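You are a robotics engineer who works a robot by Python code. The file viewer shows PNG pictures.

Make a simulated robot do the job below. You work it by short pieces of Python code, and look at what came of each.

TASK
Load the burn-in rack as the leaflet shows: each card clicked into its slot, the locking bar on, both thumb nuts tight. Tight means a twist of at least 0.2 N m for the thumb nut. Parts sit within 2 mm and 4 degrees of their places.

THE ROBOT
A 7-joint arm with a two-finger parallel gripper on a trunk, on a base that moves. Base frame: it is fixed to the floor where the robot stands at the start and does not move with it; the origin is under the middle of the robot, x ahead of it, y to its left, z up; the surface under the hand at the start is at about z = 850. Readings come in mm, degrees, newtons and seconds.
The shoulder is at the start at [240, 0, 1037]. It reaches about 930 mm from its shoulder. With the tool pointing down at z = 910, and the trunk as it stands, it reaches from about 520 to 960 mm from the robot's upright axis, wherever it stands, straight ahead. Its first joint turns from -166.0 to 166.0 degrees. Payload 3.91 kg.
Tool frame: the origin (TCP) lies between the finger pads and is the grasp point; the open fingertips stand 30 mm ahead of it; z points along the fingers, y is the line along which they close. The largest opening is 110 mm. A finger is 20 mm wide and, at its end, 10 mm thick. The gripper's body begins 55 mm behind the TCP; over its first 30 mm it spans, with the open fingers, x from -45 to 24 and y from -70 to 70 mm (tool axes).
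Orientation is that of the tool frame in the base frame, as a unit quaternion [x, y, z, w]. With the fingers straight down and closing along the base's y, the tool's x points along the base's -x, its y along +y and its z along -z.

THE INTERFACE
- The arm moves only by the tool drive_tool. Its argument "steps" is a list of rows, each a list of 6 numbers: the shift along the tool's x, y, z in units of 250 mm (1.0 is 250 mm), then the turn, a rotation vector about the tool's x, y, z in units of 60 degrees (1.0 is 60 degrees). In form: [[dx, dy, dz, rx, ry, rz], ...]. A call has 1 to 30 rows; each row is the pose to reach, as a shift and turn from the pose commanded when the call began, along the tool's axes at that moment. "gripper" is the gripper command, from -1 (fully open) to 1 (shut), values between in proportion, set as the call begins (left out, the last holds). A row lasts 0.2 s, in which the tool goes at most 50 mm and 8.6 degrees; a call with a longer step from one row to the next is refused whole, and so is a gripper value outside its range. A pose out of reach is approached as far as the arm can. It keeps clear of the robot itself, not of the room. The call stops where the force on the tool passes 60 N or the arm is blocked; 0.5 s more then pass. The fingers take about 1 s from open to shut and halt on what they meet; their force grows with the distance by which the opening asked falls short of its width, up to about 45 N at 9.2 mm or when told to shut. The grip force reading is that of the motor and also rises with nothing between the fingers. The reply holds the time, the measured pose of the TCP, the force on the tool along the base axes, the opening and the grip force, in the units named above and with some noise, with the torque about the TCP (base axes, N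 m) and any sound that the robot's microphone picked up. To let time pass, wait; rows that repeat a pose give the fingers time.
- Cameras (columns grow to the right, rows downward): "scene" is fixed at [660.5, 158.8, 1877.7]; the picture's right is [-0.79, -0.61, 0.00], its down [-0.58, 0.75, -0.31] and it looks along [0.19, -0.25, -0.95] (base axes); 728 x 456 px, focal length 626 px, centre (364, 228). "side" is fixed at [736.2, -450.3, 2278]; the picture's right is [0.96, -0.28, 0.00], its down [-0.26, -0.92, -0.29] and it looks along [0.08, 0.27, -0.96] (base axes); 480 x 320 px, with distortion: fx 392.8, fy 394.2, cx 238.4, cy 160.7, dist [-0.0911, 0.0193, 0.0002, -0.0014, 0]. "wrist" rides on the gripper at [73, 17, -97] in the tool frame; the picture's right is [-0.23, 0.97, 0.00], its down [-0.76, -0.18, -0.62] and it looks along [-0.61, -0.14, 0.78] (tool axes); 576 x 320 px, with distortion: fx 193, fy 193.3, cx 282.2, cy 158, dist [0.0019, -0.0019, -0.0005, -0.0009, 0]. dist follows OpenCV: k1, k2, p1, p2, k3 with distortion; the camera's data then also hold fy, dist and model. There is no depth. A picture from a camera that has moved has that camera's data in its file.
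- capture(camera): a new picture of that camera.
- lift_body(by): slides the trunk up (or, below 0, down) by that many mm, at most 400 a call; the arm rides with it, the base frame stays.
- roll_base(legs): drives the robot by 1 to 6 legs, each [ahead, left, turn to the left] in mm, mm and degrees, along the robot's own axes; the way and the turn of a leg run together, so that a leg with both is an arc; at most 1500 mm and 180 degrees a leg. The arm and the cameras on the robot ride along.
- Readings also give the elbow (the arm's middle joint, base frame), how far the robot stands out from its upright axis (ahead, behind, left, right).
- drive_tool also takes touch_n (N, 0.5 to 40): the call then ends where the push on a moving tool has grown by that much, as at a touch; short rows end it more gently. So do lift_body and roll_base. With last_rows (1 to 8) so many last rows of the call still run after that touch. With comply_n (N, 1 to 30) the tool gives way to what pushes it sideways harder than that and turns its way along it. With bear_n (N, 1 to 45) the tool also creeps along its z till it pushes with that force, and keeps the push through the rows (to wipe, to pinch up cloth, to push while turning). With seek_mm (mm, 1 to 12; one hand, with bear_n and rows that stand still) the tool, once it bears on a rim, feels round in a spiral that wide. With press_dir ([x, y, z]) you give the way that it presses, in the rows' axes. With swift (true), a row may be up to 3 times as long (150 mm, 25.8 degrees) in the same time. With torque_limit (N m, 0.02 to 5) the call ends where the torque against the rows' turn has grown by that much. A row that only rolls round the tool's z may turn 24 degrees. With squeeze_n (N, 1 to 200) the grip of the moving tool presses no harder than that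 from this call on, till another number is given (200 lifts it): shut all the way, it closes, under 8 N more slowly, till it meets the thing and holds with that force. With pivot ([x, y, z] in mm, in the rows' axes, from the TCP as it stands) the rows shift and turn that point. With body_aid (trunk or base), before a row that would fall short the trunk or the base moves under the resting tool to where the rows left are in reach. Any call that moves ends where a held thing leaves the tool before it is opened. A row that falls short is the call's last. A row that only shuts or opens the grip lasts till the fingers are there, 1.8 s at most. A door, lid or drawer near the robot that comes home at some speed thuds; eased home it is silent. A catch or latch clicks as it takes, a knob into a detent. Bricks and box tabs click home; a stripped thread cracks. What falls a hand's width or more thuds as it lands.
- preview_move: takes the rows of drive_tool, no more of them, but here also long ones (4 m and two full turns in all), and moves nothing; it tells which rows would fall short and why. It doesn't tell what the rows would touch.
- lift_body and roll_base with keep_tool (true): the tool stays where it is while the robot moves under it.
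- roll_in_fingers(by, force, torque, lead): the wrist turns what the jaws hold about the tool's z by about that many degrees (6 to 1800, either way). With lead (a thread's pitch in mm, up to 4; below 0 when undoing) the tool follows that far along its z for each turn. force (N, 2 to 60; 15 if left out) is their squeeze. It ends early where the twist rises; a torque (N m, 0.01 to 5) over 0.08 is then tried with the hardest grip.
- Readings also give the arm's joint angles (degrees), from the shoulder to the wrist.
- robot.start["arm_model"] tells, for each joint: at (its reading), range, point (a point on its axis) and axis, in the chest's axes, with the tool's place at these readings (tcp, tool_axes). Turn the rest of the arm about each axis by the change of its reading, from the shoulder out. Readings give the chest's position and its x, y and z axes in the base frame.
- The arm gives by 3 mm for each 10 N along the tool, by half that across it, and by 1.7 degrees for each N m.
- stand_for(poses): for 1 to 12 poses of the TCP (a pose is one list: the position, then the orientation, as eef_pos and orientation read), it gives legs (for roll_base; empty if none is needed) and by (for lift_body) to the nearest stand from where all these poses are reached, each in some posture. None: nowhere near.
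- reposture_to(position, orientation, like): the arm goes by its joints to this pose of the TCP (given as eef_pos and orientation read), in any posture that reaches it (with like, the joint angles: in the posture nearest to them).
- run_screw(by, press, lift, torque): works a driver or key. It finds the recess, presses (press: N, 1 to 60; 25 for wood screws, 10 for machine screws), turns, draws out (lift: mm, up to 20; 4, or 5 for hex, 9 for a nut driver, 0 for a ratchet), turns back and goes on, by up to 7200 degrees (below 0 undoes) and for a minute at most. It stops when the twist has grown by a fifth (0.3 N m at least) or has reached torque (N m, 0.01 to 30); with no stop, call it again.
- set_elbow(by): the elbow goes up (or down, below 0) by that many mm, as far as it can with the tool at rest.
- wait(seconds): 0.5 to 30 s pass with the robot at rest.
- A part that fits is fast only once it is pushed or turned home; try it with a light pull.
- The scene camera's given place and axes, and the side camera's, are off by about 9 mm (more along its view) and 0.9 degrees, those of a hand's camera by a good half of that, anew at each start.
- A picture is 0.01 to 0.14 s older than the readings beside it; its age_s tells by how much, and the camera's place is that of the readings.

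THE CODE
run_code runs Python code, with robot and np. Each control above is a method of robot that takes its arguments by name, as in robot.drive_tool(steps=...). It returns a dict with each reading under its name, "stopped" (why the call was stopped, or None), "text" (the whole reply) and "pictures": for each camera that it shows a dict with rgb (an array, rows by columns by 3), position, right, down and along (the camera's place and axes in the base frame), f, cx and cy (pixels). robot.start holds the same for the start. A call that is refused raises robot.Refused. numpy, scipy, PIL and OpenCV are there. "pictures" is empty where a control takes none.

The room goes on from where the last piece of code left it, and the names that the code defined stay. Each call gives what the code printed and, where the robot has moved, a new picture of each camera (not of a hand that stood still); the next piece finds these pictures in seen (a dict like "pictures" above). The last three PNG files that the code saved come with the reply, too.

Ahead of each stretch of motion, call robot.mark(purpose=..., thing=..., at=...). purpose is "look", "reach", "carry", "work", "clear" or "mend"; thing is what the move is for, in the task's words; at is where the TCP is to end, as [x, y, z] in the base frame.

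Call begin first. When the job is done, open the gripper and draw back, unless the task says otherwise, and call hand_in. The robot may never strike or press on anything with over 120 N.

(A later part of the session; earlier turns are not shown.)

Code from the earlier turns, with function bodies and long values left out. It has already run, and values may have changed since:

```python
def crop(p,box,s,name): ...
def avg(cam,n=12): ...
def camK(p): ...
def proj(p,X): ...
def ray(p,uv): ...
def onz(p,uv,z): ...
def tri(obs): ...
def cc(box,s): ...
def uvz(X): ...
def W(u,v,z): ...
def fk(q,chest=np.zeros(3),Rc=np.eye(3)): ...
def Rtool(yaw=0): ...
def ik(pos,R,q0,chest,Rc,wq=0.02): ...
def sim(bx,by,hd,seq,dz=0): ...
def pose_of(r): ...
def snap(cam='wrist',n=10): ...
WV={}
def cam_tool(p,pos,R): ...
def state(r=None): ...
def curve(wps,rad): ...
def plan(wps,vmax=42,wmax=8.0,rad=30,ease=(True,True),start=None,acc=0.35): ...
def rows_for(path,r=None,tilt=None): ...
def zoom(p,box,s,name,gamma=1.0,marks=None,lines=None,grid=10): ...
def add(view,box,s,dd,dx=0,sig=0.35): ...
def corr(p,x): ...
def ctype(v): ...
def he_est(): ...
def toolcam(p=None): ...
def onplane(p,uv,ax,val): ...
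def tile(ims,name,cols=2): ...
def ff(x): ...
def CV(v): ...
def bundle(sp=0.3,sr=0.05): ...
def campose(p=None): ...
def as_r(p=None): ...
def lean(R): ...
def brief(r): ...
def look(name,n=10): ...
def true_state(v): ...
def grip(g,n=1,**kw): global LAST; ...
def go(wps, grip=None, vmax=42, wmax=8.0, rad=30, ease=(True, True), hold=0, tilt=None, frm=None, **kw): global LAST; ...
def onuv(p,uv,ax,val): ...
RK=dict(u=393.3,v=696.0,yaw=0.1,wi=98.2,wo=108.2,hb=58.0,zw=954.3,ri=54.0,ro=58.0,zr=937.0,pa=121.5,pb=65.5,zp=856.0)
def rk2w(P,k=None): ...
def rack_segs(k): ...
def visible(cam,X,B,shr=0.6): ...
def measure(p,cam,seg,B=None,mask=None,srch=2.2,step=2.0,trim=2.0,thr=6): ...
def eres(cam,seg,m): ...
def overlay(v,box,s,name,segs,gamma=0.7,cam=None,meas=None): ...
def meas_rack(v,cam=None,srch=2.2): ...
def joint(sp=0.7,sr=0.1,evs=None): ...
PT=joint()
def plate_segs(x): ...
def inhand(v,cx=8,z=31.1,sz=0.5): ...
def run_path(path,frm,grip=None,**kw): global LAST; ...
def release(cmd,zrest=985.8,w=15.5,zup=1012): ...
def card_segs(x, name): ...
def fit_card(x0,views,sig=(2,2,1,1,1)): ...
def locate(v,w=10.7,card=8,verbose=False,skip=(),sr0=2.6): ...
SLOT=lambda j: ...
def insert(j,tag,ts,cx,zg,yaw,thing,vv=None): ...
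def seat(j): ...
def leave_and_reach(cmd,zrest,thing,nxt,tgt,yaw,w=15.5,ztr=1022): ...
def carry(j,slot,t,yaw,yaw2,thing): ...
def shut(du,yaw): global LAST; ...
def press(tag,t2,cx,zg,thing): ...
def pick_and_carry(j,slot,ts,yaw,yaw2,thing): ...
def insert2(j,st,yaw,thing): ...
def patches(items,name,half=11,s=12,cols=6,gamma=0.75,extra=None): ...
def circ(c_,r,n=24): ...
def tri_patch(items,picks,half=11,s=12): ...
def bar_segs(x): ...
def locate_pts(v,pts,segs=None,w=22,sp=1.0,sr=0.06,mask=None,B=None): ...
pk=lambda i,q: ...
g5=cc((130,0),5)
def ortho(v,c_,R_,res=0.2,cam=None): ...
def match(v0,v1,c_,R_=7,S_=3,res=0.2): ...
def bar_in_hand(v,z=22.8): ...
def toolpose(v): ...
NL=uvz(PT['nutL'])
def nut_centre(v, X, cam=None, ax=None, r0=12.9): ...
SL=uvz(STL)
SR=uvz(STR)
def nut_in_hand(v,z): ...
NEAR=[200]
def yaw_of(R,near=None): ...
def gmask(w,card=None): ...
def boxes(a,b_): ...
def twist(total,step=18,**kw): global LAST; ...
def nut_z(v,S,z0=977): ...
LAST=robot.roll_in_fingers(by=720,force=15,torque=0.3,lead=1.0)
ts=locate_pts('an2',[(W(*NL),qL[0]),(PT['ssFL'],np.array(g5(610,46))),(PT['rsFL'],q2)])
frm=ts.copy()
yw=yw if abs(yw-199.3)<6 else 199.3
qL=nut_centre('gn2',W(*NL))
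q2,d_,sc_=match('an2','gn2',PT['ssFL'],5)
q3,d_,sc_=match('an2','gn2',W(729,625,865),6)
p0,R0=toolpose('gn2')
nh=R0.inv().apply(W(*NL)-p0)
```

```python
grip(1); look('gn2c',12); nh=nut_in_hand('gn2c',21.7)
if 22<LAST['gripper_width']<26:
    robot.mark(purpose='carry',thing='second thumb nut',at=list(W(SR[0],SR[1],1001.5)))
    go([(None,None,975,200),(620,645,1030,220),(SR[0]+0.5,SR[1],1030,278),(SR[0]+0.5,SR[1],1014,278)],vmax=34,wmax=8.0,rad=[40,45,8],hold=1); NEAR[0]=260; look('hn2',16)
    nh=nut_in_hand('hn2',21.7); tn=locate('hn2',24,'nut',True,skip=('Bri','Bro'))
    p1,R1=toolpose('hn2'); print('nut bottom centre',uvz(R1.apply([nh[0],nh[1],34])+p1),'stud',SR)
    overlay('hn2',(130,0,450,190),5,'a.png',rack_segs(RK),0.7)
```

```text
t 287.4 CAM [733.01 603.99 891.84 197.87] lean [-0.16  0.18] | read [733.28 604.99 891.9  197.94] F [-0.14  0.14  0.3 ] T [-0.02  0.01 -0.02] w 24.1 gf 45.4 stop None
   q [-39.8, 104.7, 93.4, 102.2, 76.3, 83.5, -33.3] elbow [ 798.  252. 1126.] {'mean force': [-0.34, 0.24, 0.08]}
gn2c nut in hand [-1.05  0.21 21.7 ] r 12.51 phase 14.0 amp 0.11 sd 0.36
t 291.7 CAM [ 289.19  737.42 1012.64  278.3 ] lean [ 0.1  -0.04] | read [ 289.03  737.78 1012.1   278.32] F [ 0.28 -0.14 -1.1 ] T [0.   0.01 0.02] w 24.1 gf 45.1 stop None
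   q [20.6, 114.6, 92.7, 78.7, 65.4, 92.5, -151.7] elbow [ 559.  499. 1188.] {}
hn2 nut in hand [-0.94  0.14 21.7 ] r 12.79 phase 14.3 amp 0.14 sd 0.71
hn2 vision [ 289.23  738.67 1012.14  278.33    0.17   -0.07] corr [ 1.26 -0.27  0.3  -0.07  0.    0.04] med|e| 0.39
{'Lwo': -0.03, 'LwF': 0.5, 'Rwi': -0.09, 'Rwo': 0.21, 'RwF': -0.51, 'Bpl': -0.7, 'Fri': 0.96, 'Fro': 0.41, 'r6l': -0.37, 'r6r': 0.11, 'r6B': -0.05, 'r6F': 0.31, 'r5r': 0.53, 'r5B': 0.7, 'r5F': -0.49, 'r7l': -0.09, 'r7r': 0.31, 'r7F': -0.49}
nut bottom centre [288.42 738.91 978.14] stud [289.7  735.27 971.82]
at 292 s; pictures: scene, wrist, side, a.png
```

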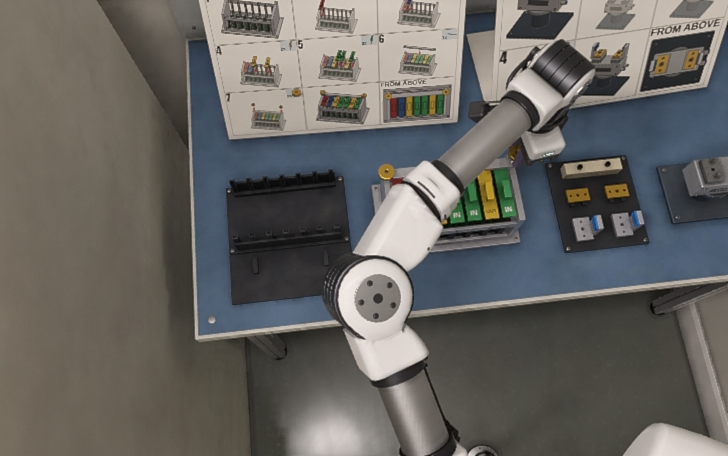

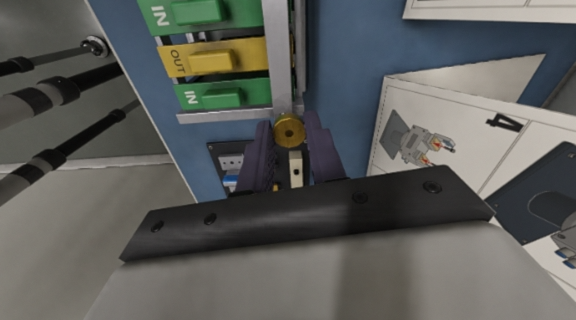

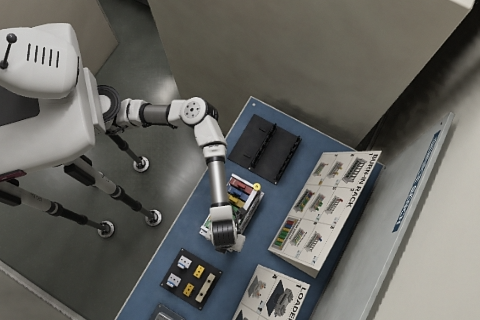

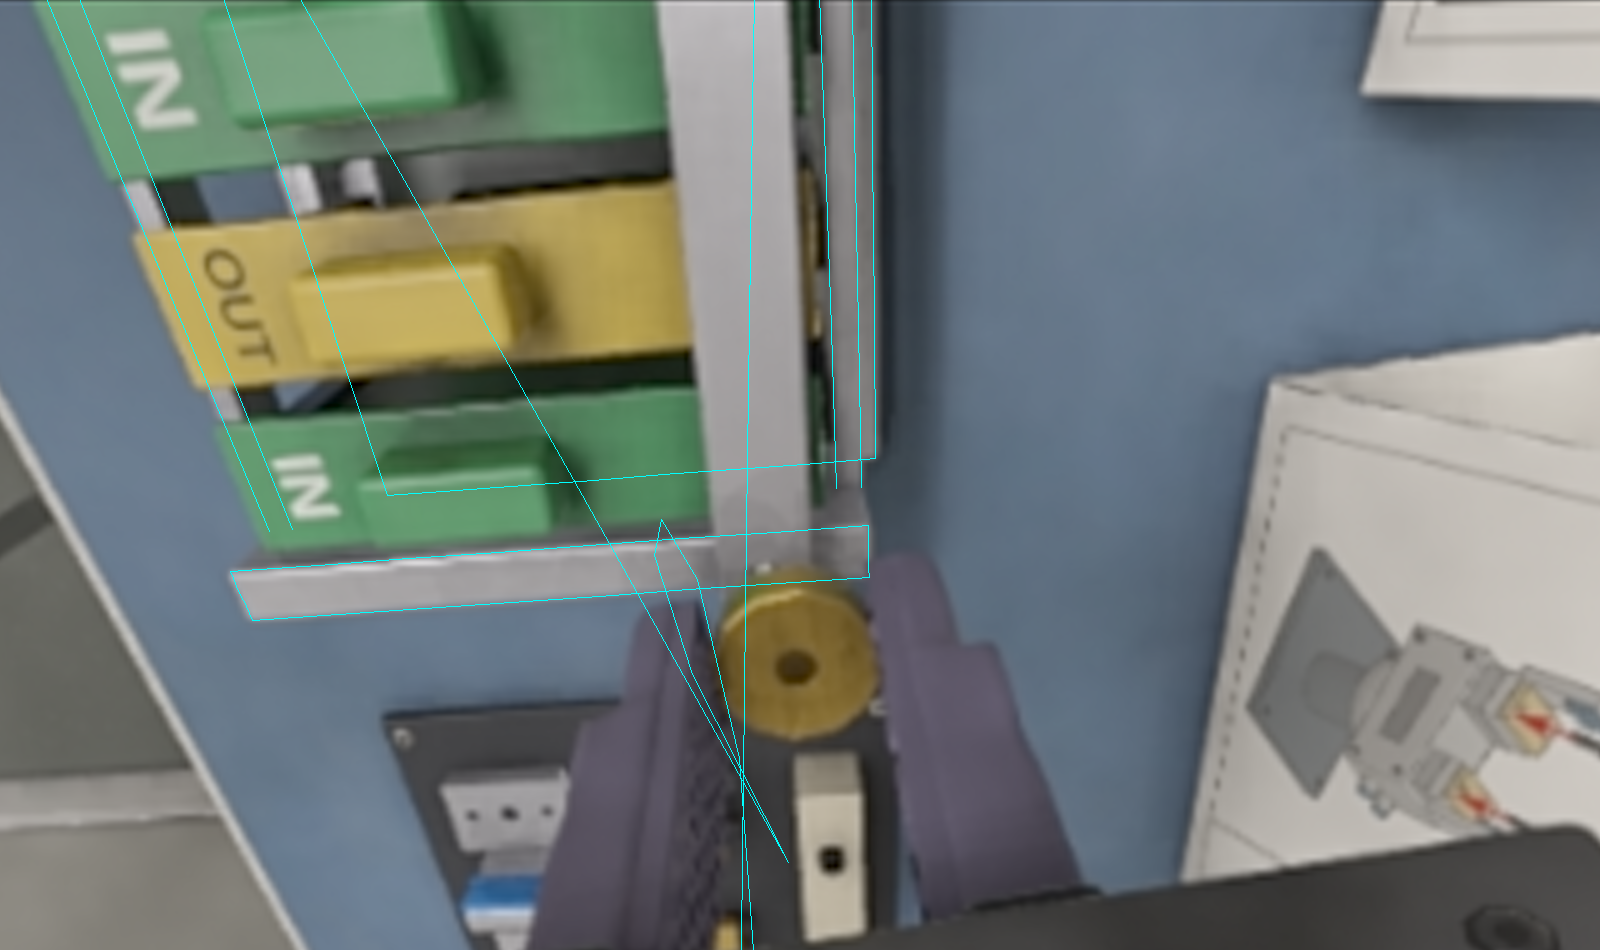

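```python
SK=('Bri','Bro','Lwo','Lwi','LwF','LwB','Lpl','Bpl','Fpl')
tn=locate('hn2',24,'nut',True,skip=SK)
p1,R1=toolpose('hn2'); off=uvz(R1.apply([nh[0],nh[1],0])); print('offset',off, 'nut',tn[:2]+off[:2])
tg=SR[:2]-off[:2]; frm=tn.copy(); frm[4:]*=0.5; frm[:2]+=0.08*(tg-tn[:2])
go([(tg[0],tg[1],1011,278.3),(tg[0],tg[1],997,278.3)],vmax=1.3,rad=0.7,frm=frm,touch_n=4); look('cn2',12)
t=locate('cn2',24,'nut',False,skip=SK); nh=nut_in_hand('cn2',21.7)
p1,R1=toolpose('cn2'); print('nut bottom centre',uvz(R1.apply([nh[0],nh[1],34])+p1),'stud',SR)
zoom(WV['cn2'],(235,80,345,175),12,'a.png',0.6)
```

```text
hn2 vision [ 289.29  738.9  1012.39  278.31    0.11    0.  ] corr [ 1.38 -0.3   0.06 -0.01 -0.04 -0.02] med|e| 0.19
{'Rwi': -0.12, 'Rwo': 0.08, 'RwF': -0.3, 'Fri': 0.63, 'Fro': 0.09, 'r6l': -0.35, 'r6r': 0.02, 'r6B': -0.33, 'r6F': -0.01, 'r5r': 0.56, 'r5B': 0.16, 'r5F': -0.91, 'r7l': -0.19, 'r7r': 0.19, 'r7F': -0.71}
offset [-0.91  0.28 -0.  ] nut [288.38 739.18]
t 295.0 CAM [ 290.74  733.98 1002.57  278.31] lean [ 0.16 -0.1 ] | read [ 291.39  733.65 1001.6   278.32] F [0.29 0.7  0.5 ] T [0.02 0.05 0.06] w 24.0 gf 45.0 stop stopped in row 14: the force on the tool changed by as much as was asked; the commanded pose now lies on the row's line, as far along as the tool got
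   q [19.8, 114.2, 93.0, 80.4, 65.7, 91.4, -152.4] elbow [ 564.  499. 1186.] {'stopped in row 14': "the force on the tool changed by as much as was asked; the commanded pose now lies on the row's line, as far along as the tool got"}
cn2 vision [ 290.79  735.   1002.36  278.32    0.16   -0.06] corr [ 0.92 -0.21  0.08 -0.01 -0.04 -0.02] med|e| 0.25
cn2 nut in hand [-0.7   0.12 21.7 ] r 12.76 phase -14.7 amp 0.02 sd 0.73
nut bottom centre [290.21 735.19 968.36] stud [289.7  735.27 971.82]
at 295 s; pictures: scene, wrist, side, a.png
```

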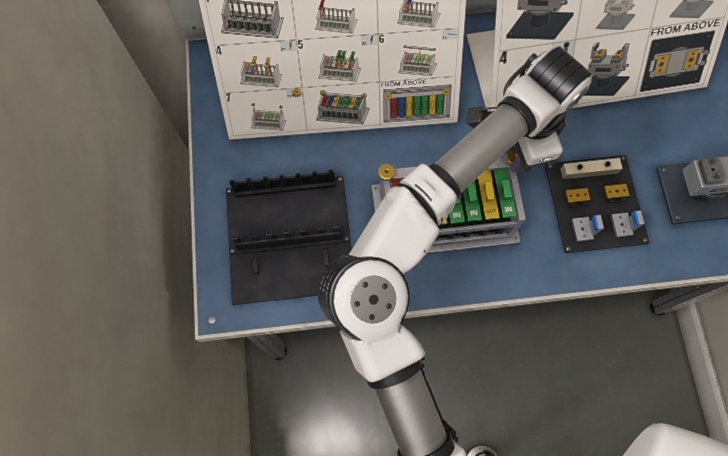

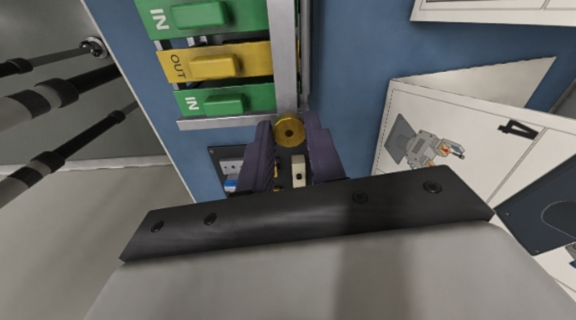

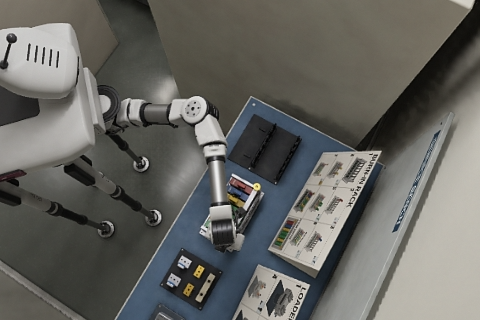

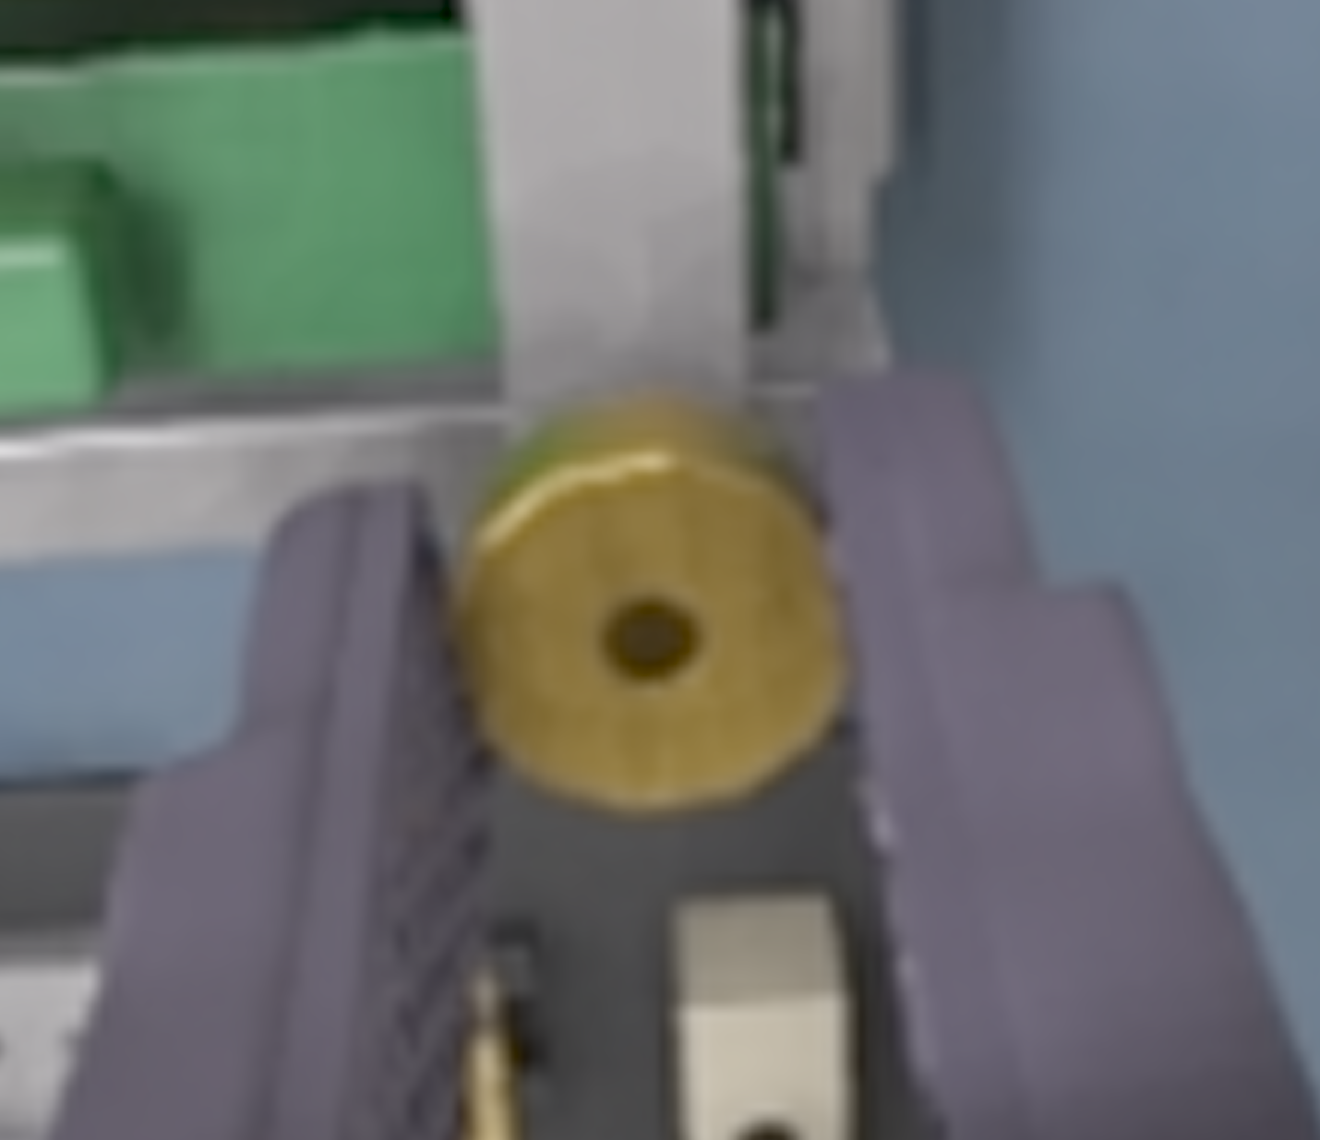

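```python
robot.mark(purpose='work',thing='second thumb nut',at=list(W(SR[0],SR[1],997)))
try: twist(300,bear_n=4,torque_limit=0.12,pivot=[-0.7,0.05,0])
except robot.Refused as e:
    print('refused',e); twist(228,step=8.3,bear_n=4,torque_limit=0.12,pivot=[-0.7,0.05,0])
NEAR[0]=20; look('tn2',12); t=locate('tn2',24,'nut',False,skip=SK); nh=nut_in_hand('tn2',21.7); nut_z('tn2',SR,980)
zoom(WV['tn2'],(220,60,360,180),10,'a.png',0.6)
```

```text
t 299.2 CAM [ 288.6   735.24 1002.14  337.97] lean [-0.15  0.06] | read [ 290.4   733.95 1001.4   338.19] F [-3.08  3.43  5.4 ] T [-0.09 -0.15  0.04] w 23.3 gf 45.5 stop None
   q [21.0, 99.6, 76.1, 80.8, 82.4, 104.9, 143.7] elbow [ 564.  523. 1107.] {}
tn2 vision [ 289.75  735.27 1002.25  -21.94   -0.13    0.05] corr [ 0.82 -0.38 -0.48 -0.02 -0.06  0.07] med|e| 0.08
tn2 nut in hand [-0.1  0.3 21.7] r 12.75 phase -9.3 amp 0.08 sd 0.81
tn2 nut top [289.96 735.43 980.65] r 12.81 phase 12.9
at 299 s; pictures: scene, wrist, side, a.png
```

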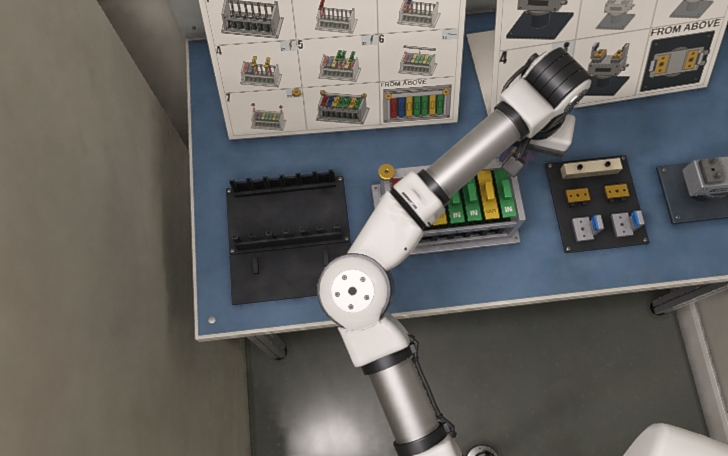

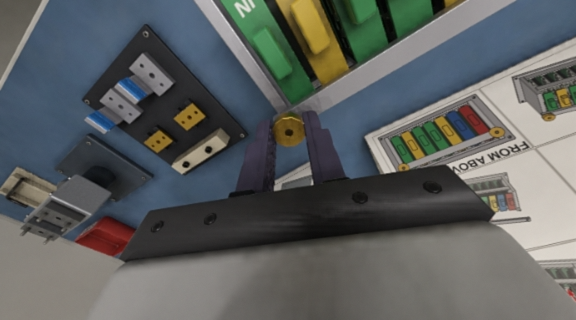

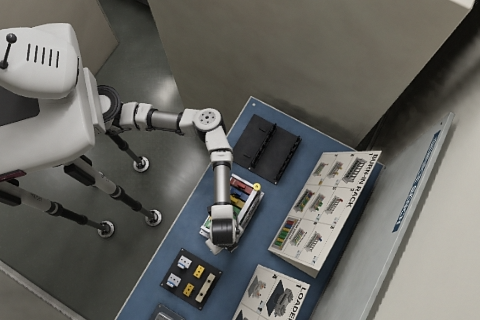

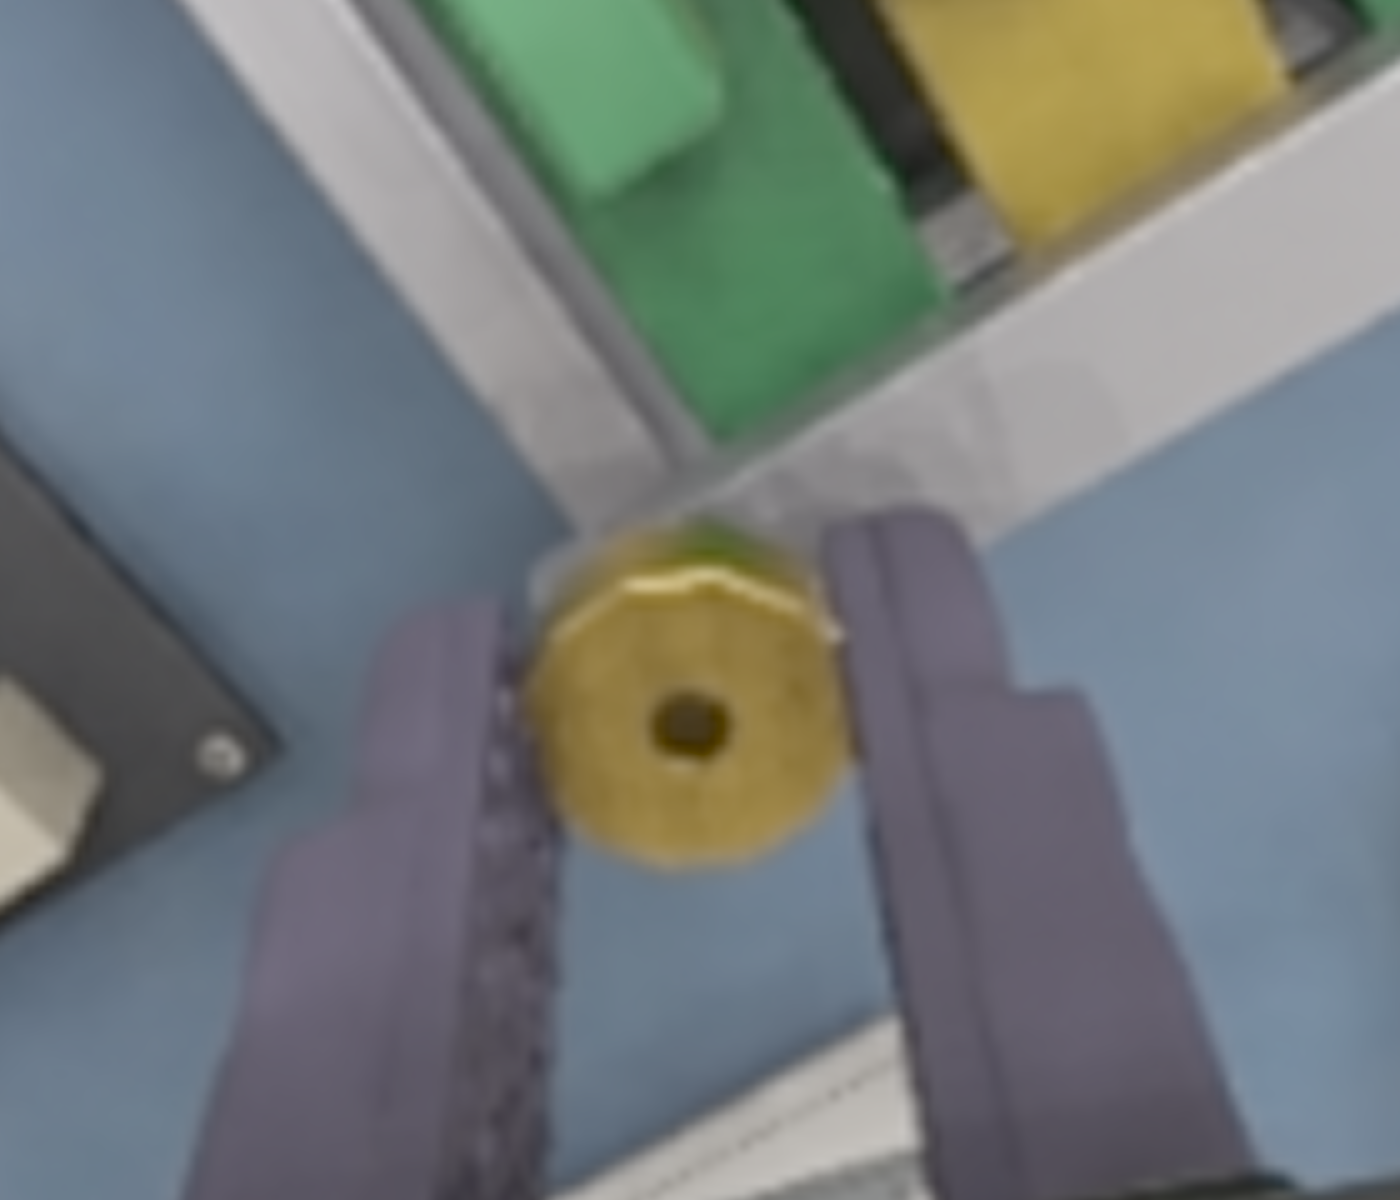

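```python
LAST=robot.roll_in_fingers(by=1440,force=15,torque=0.3,lead=1.0); print(LAST['text']); brief(LAST)
NEAR[0]=80; look('rn2',12); t=locate('rn2',LAST['gripper_width'],'nut',False,skip=SK); nut_z('rn2',SR,977)
zoom(WV['rn2'],(220,60,360,180),10,'a.png',0.6)
```

```text
t: 358.1
eef_pos: [720.9, -322.4, 999.5]
orientation: [0.563, 0.827, 0.004, 0.0]
wrist_force: [-0.2, -0.7, 0.4]
mean force: [0.09, -0.01, -0.18]
wrist_torque: [-0.01, 0.02, -0.01]
gripper_width: 37.6
grasp_force: 0.0
joint angles: [20.8, 102.2, 79.5, 80.6, 79.5, 102.5, 145.0]
elbow: [768.3, 24.5, 1121.9]
trunk travel left (down, up): [-555.0, 128.0]
robot x, y, heading: [213.5, 181.3, 0.2]
stands out: [621.0, 340.0, 340.0, 553.0]
chest position: [352.6, 181.9, 1040.1]
chest axes: [[1.0, 0.0025, 0.0], [-0.0025, 1.0, 0.0], [0.0, 0.0, 1.0]]
fingers rolled: 900.0
strokes: 6
t 358.1 CAM [289.38 735.55 998.85 -22.93] lean [0.32 0.03] | read [289.49 734.73 999.5  -22.89] F [-0.63  0.36  0.4 ] T [ 0.01 -0.02 -0.01] w 37.6 gf 0.0 stop None
   q [20.8, 102.2, 79.5, 80.6, 79.5, 102.5, 145.0] elbow [ 566.  520. 1122.] {'mean force': [0.09, -0.01, -0.18], 'fingers rolled': 900.0, 'strokes': 6}
rn2 vision [289.63 735.42 999.69 -22.89   0.32   0.02] corr [ 0.08  0.34 -0.81 -0.01 -0.02  0.03] med|e| 0.07
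rn2 nut top [289.94 735.43 977.08] r 12.95 phase -14.2
at 358 s; pictures: scene, wrist, side, a.png
```

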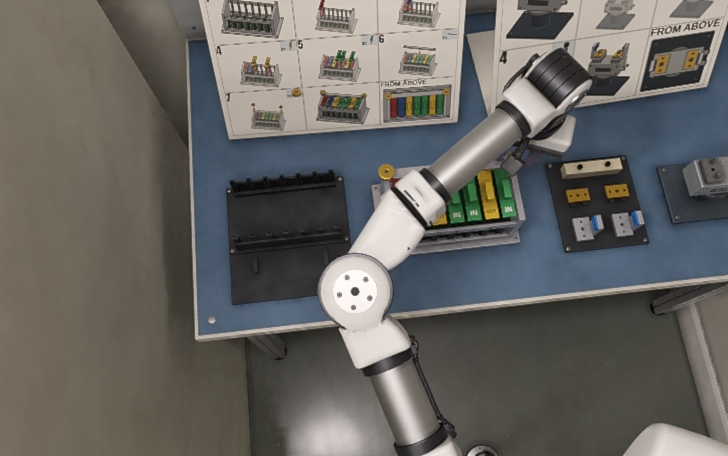

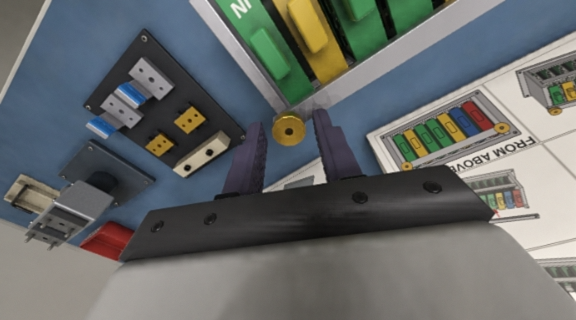

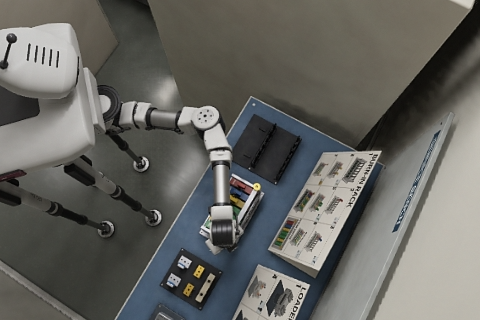

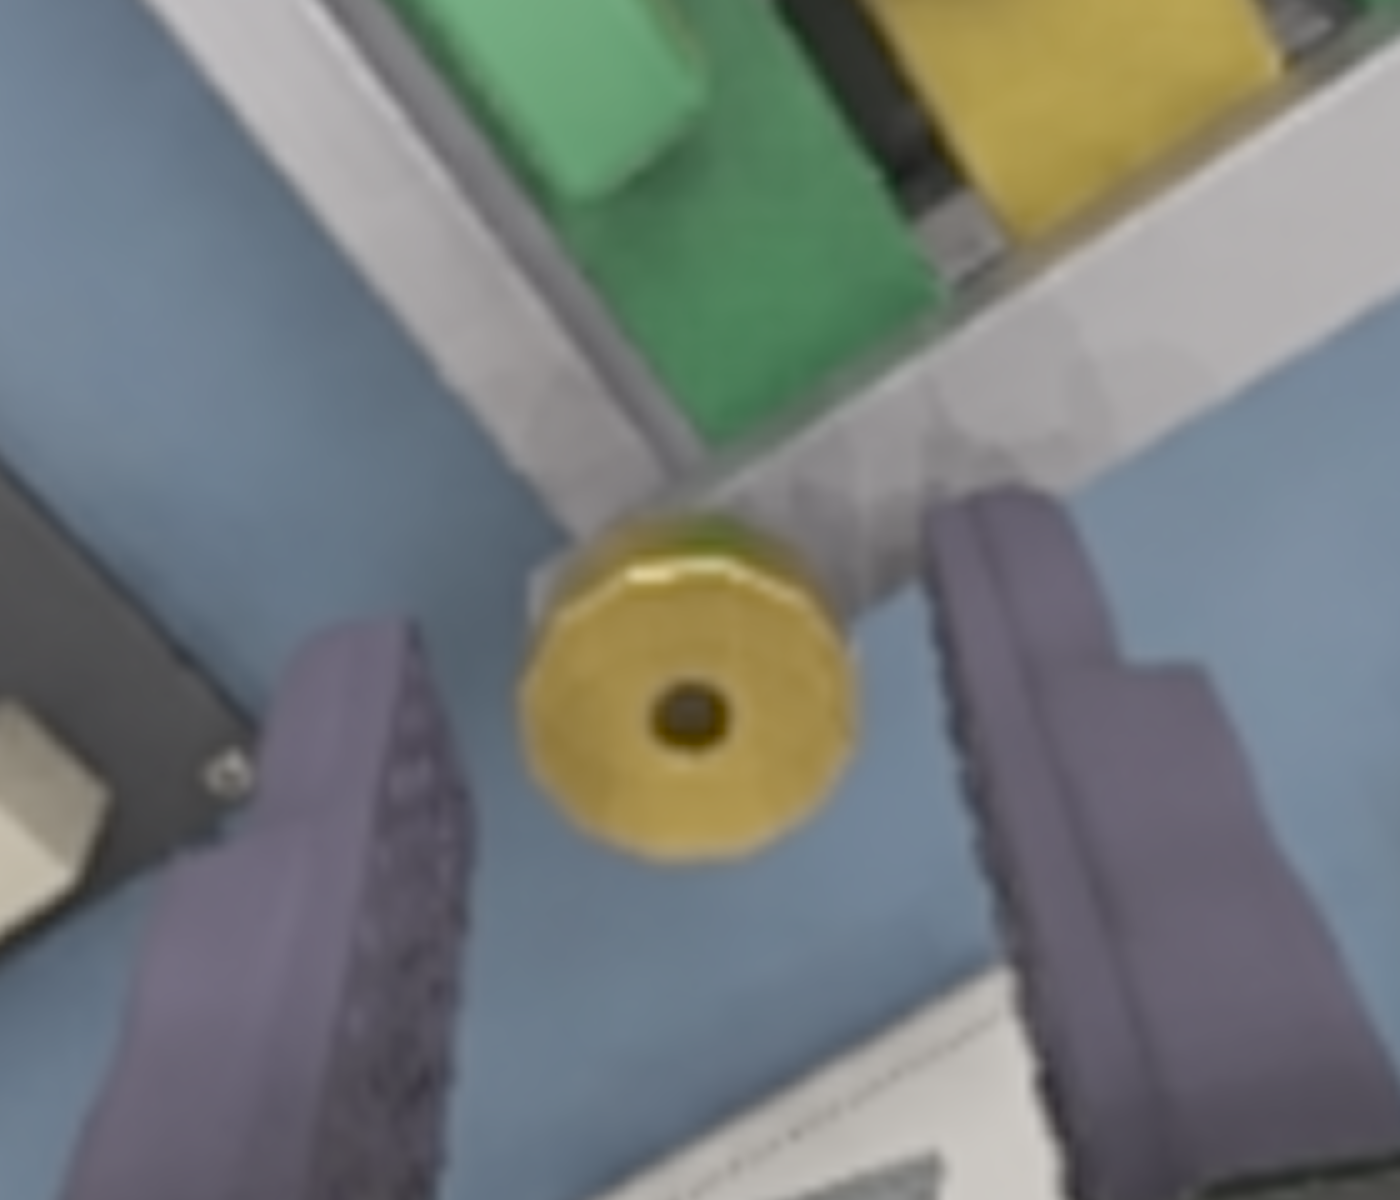

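```python
LAST=robot.roll_in_fingers(by=720,force=15,torque=0.3,lead=1.0); print(LAST['text']); brief(LAST)
look('rn2b',12); t=locate('rn2b',LAST['gripper_width'],'nut',False,skip=SK); nut_z('rn2b',SR,976)
zoom(WV['rn2b'],(220,60,360,180),10,'a.png',0.6)
```

```text
t: 401.9
eef_pos: [722.1, -321.9, 998.9]
orientation: [-0.235, 0.972, 0.006, 0.0]
wrist_force: [0.1, 0.2, -0.3]
mean force: [0.22, 0.05, -0.08]
wrist_torque: [-0.01, 0.01, 0.04]
gripper_width: 37.4
grasp_force: 0.1
joint angles: [20.2, 107.0, 85.2, 80.1, 73.6, 97.9, 50.9]
elbow: [765.4, 33.1, 1146.7]
trunk travel left (down, up): [-555.0, 128.0]
robot x, y, heading: [213.5, 181.3, 0.2]
stands out: [619.0, 340.0, 340.0, 566.0]
chest position: [352.6, 181.9, 1040.1]
chest axes: [[1.0, 0.0025, 0.0], [-0.0025, 1.0, 0.0], [0.0, 0.0, 1.0]]
fingers rolled: 260.0
strokes: 5
stopped: the twist at the wrist rose to the torque asked for
t 401.9 CAM [290.56 736.4  998.71  72.81] lean [ 0.34 -0.66] | read [290.7  735.22 998.9   72.78] F [ 0.21 -0.07 -0.3 ] T [-0.   -0.01  0.04] w 37.4 gf 0.1 stop the twist at the wrist rose to the torque asked for
   q [20.2, 107.0, 85.2, 80.1, 73.6, 97.9, 50.9] elbow [ 570.  512. 1147.] {'mean force': [0.22, 0.05, -0.08], 'fingers rolled': 260.0, 'strokes': 5}
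rn2b vision [289.89 737.02 999.79  72.76   0.32  -0.68] corr [-0.8   0.52 -1.02 -0.02  0.03 -0.04] med|e| 0.32
rn2b nut top [289.28 736.15 977.36] r 12.90 phase -5.9
at 402 s; pictures: scene, wrist, side, a.png
```

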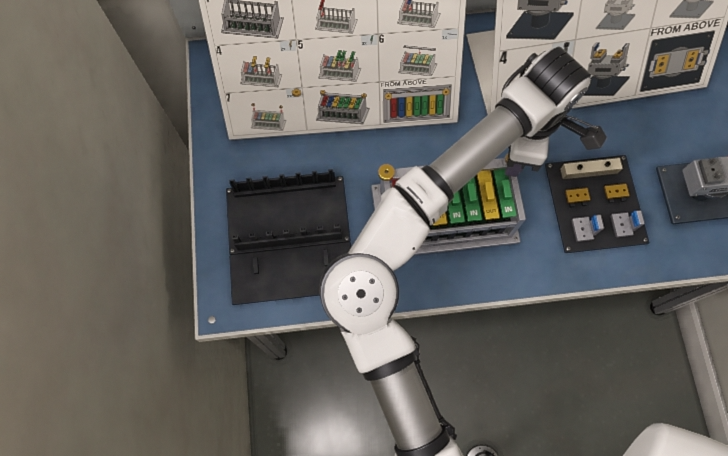

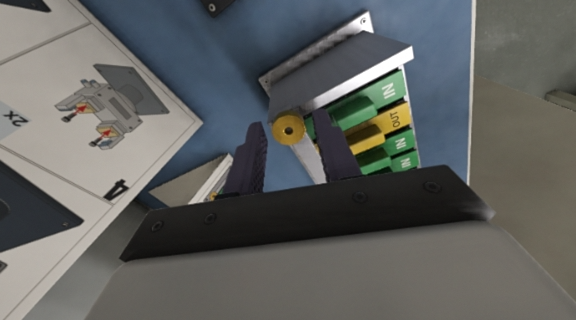

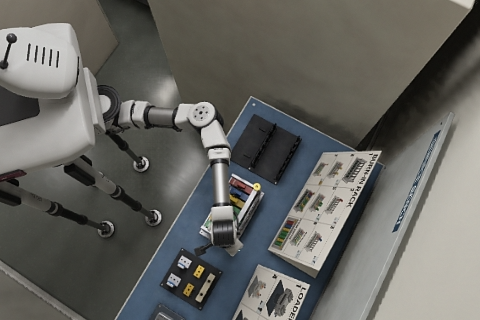

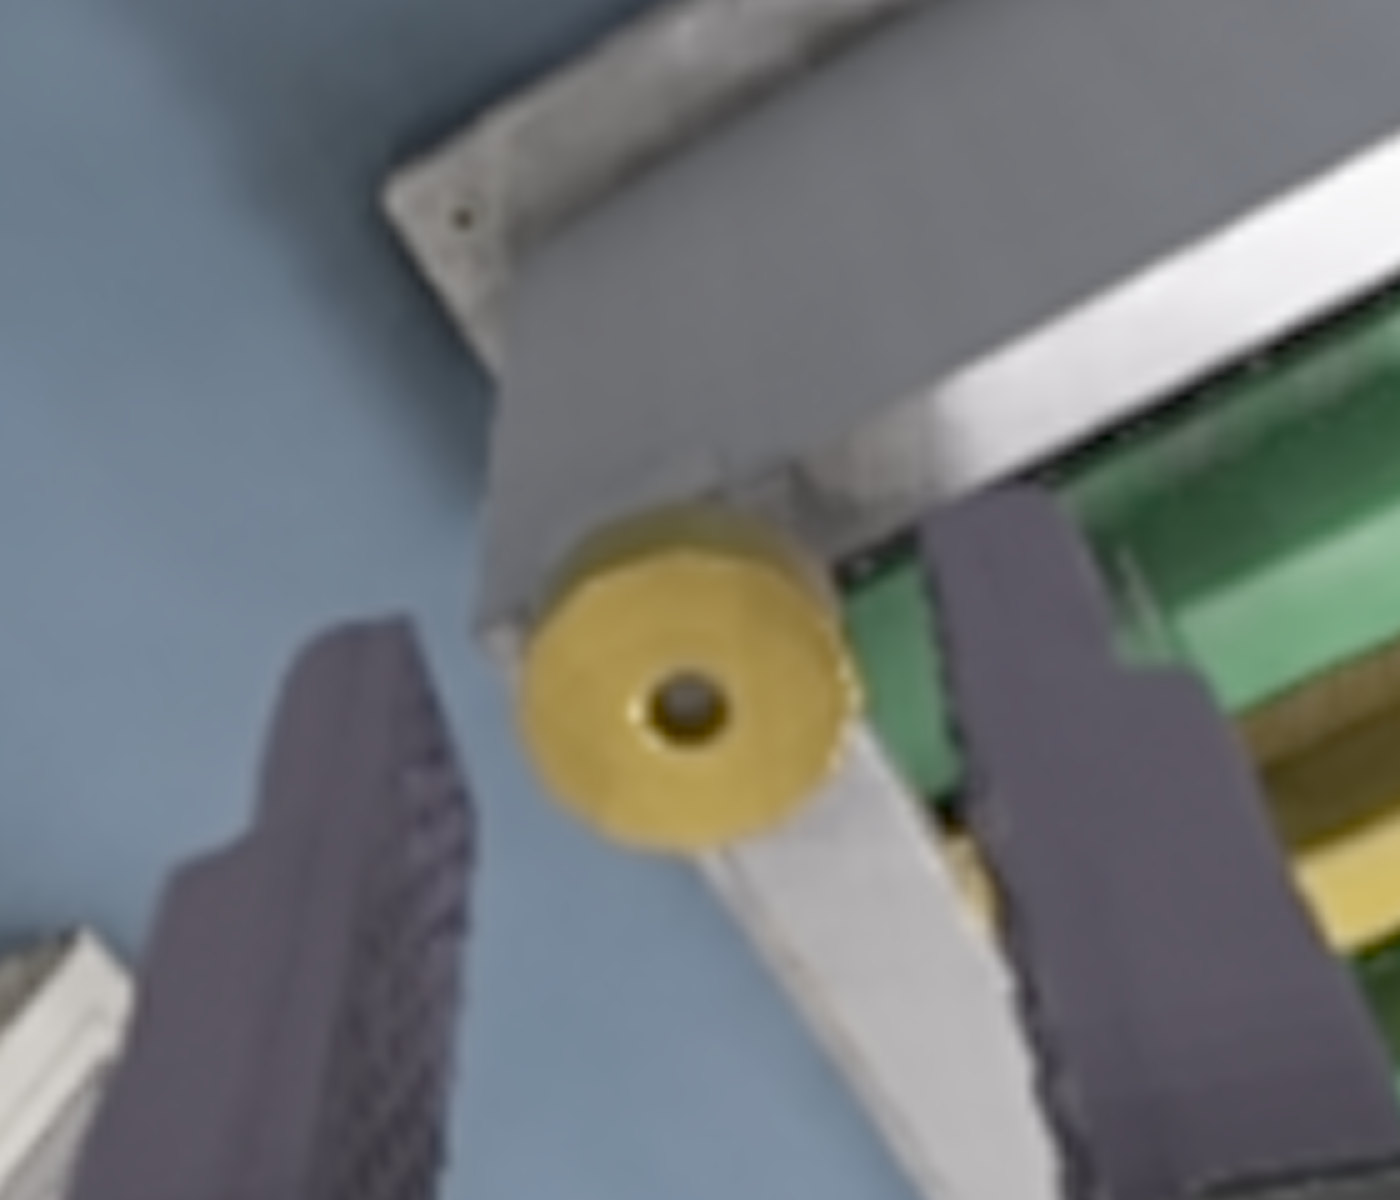

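```python
robot.mark(purpose='clear',thing='second thumb nut',at=list(W(235,560,1110)))
go([(None,None,1022,None)],vmax=14,ease=(True,False))
go([(None,None,1060,None),(235,560,1110,None)],grip=110,vmax=36,rad=30); look('end',16)
WV['sceneE']=snap('scene',16); WV['sideE']=snap('side',16)
zoom(WV['sceneE'],(365,140,535,260),9,'a.png',0.8)
zoom(WV['sideE'],(190,165,280,260),12,'b.png',0.8)
zoom(WV['end'],(120,0,440,190),5,'c.png',0.7)
```

```text
t 403.0 CAM [ 290.94  736.09 1021.71   72.79] lean [0.21 0.02] | read [ 289.37  736.71 1022.7    72.78] F [-0.57 -0.7   0.3 ] T [0.01 0.01 0.01] w 37.4 gf 0.1 stop None
   q [20.6, 108.8, 83.9, 78.6, 72.6, 99.5, 51.4] elbow [ 563.  510. 1157.] {}
t 405.2 CAM [ 238.05  558.66 1110.51   72.72] lean [-0.41  0.02] | read [ 238.37  559.26 1110.7    72.78] F [ 0.42 -0.57 -0.2 ] T [ 0.01 -0.02 -0.01] w 109.8 gf 0.0 stop None
   q [16.7, 116.1, 67.6, 101.9, 58.9, 103.7, 25.2] elbow [ 577.  482. 1208.] {}
at 405 s; pictures: scene, wrist, side, a.png, b.png, c.png
```

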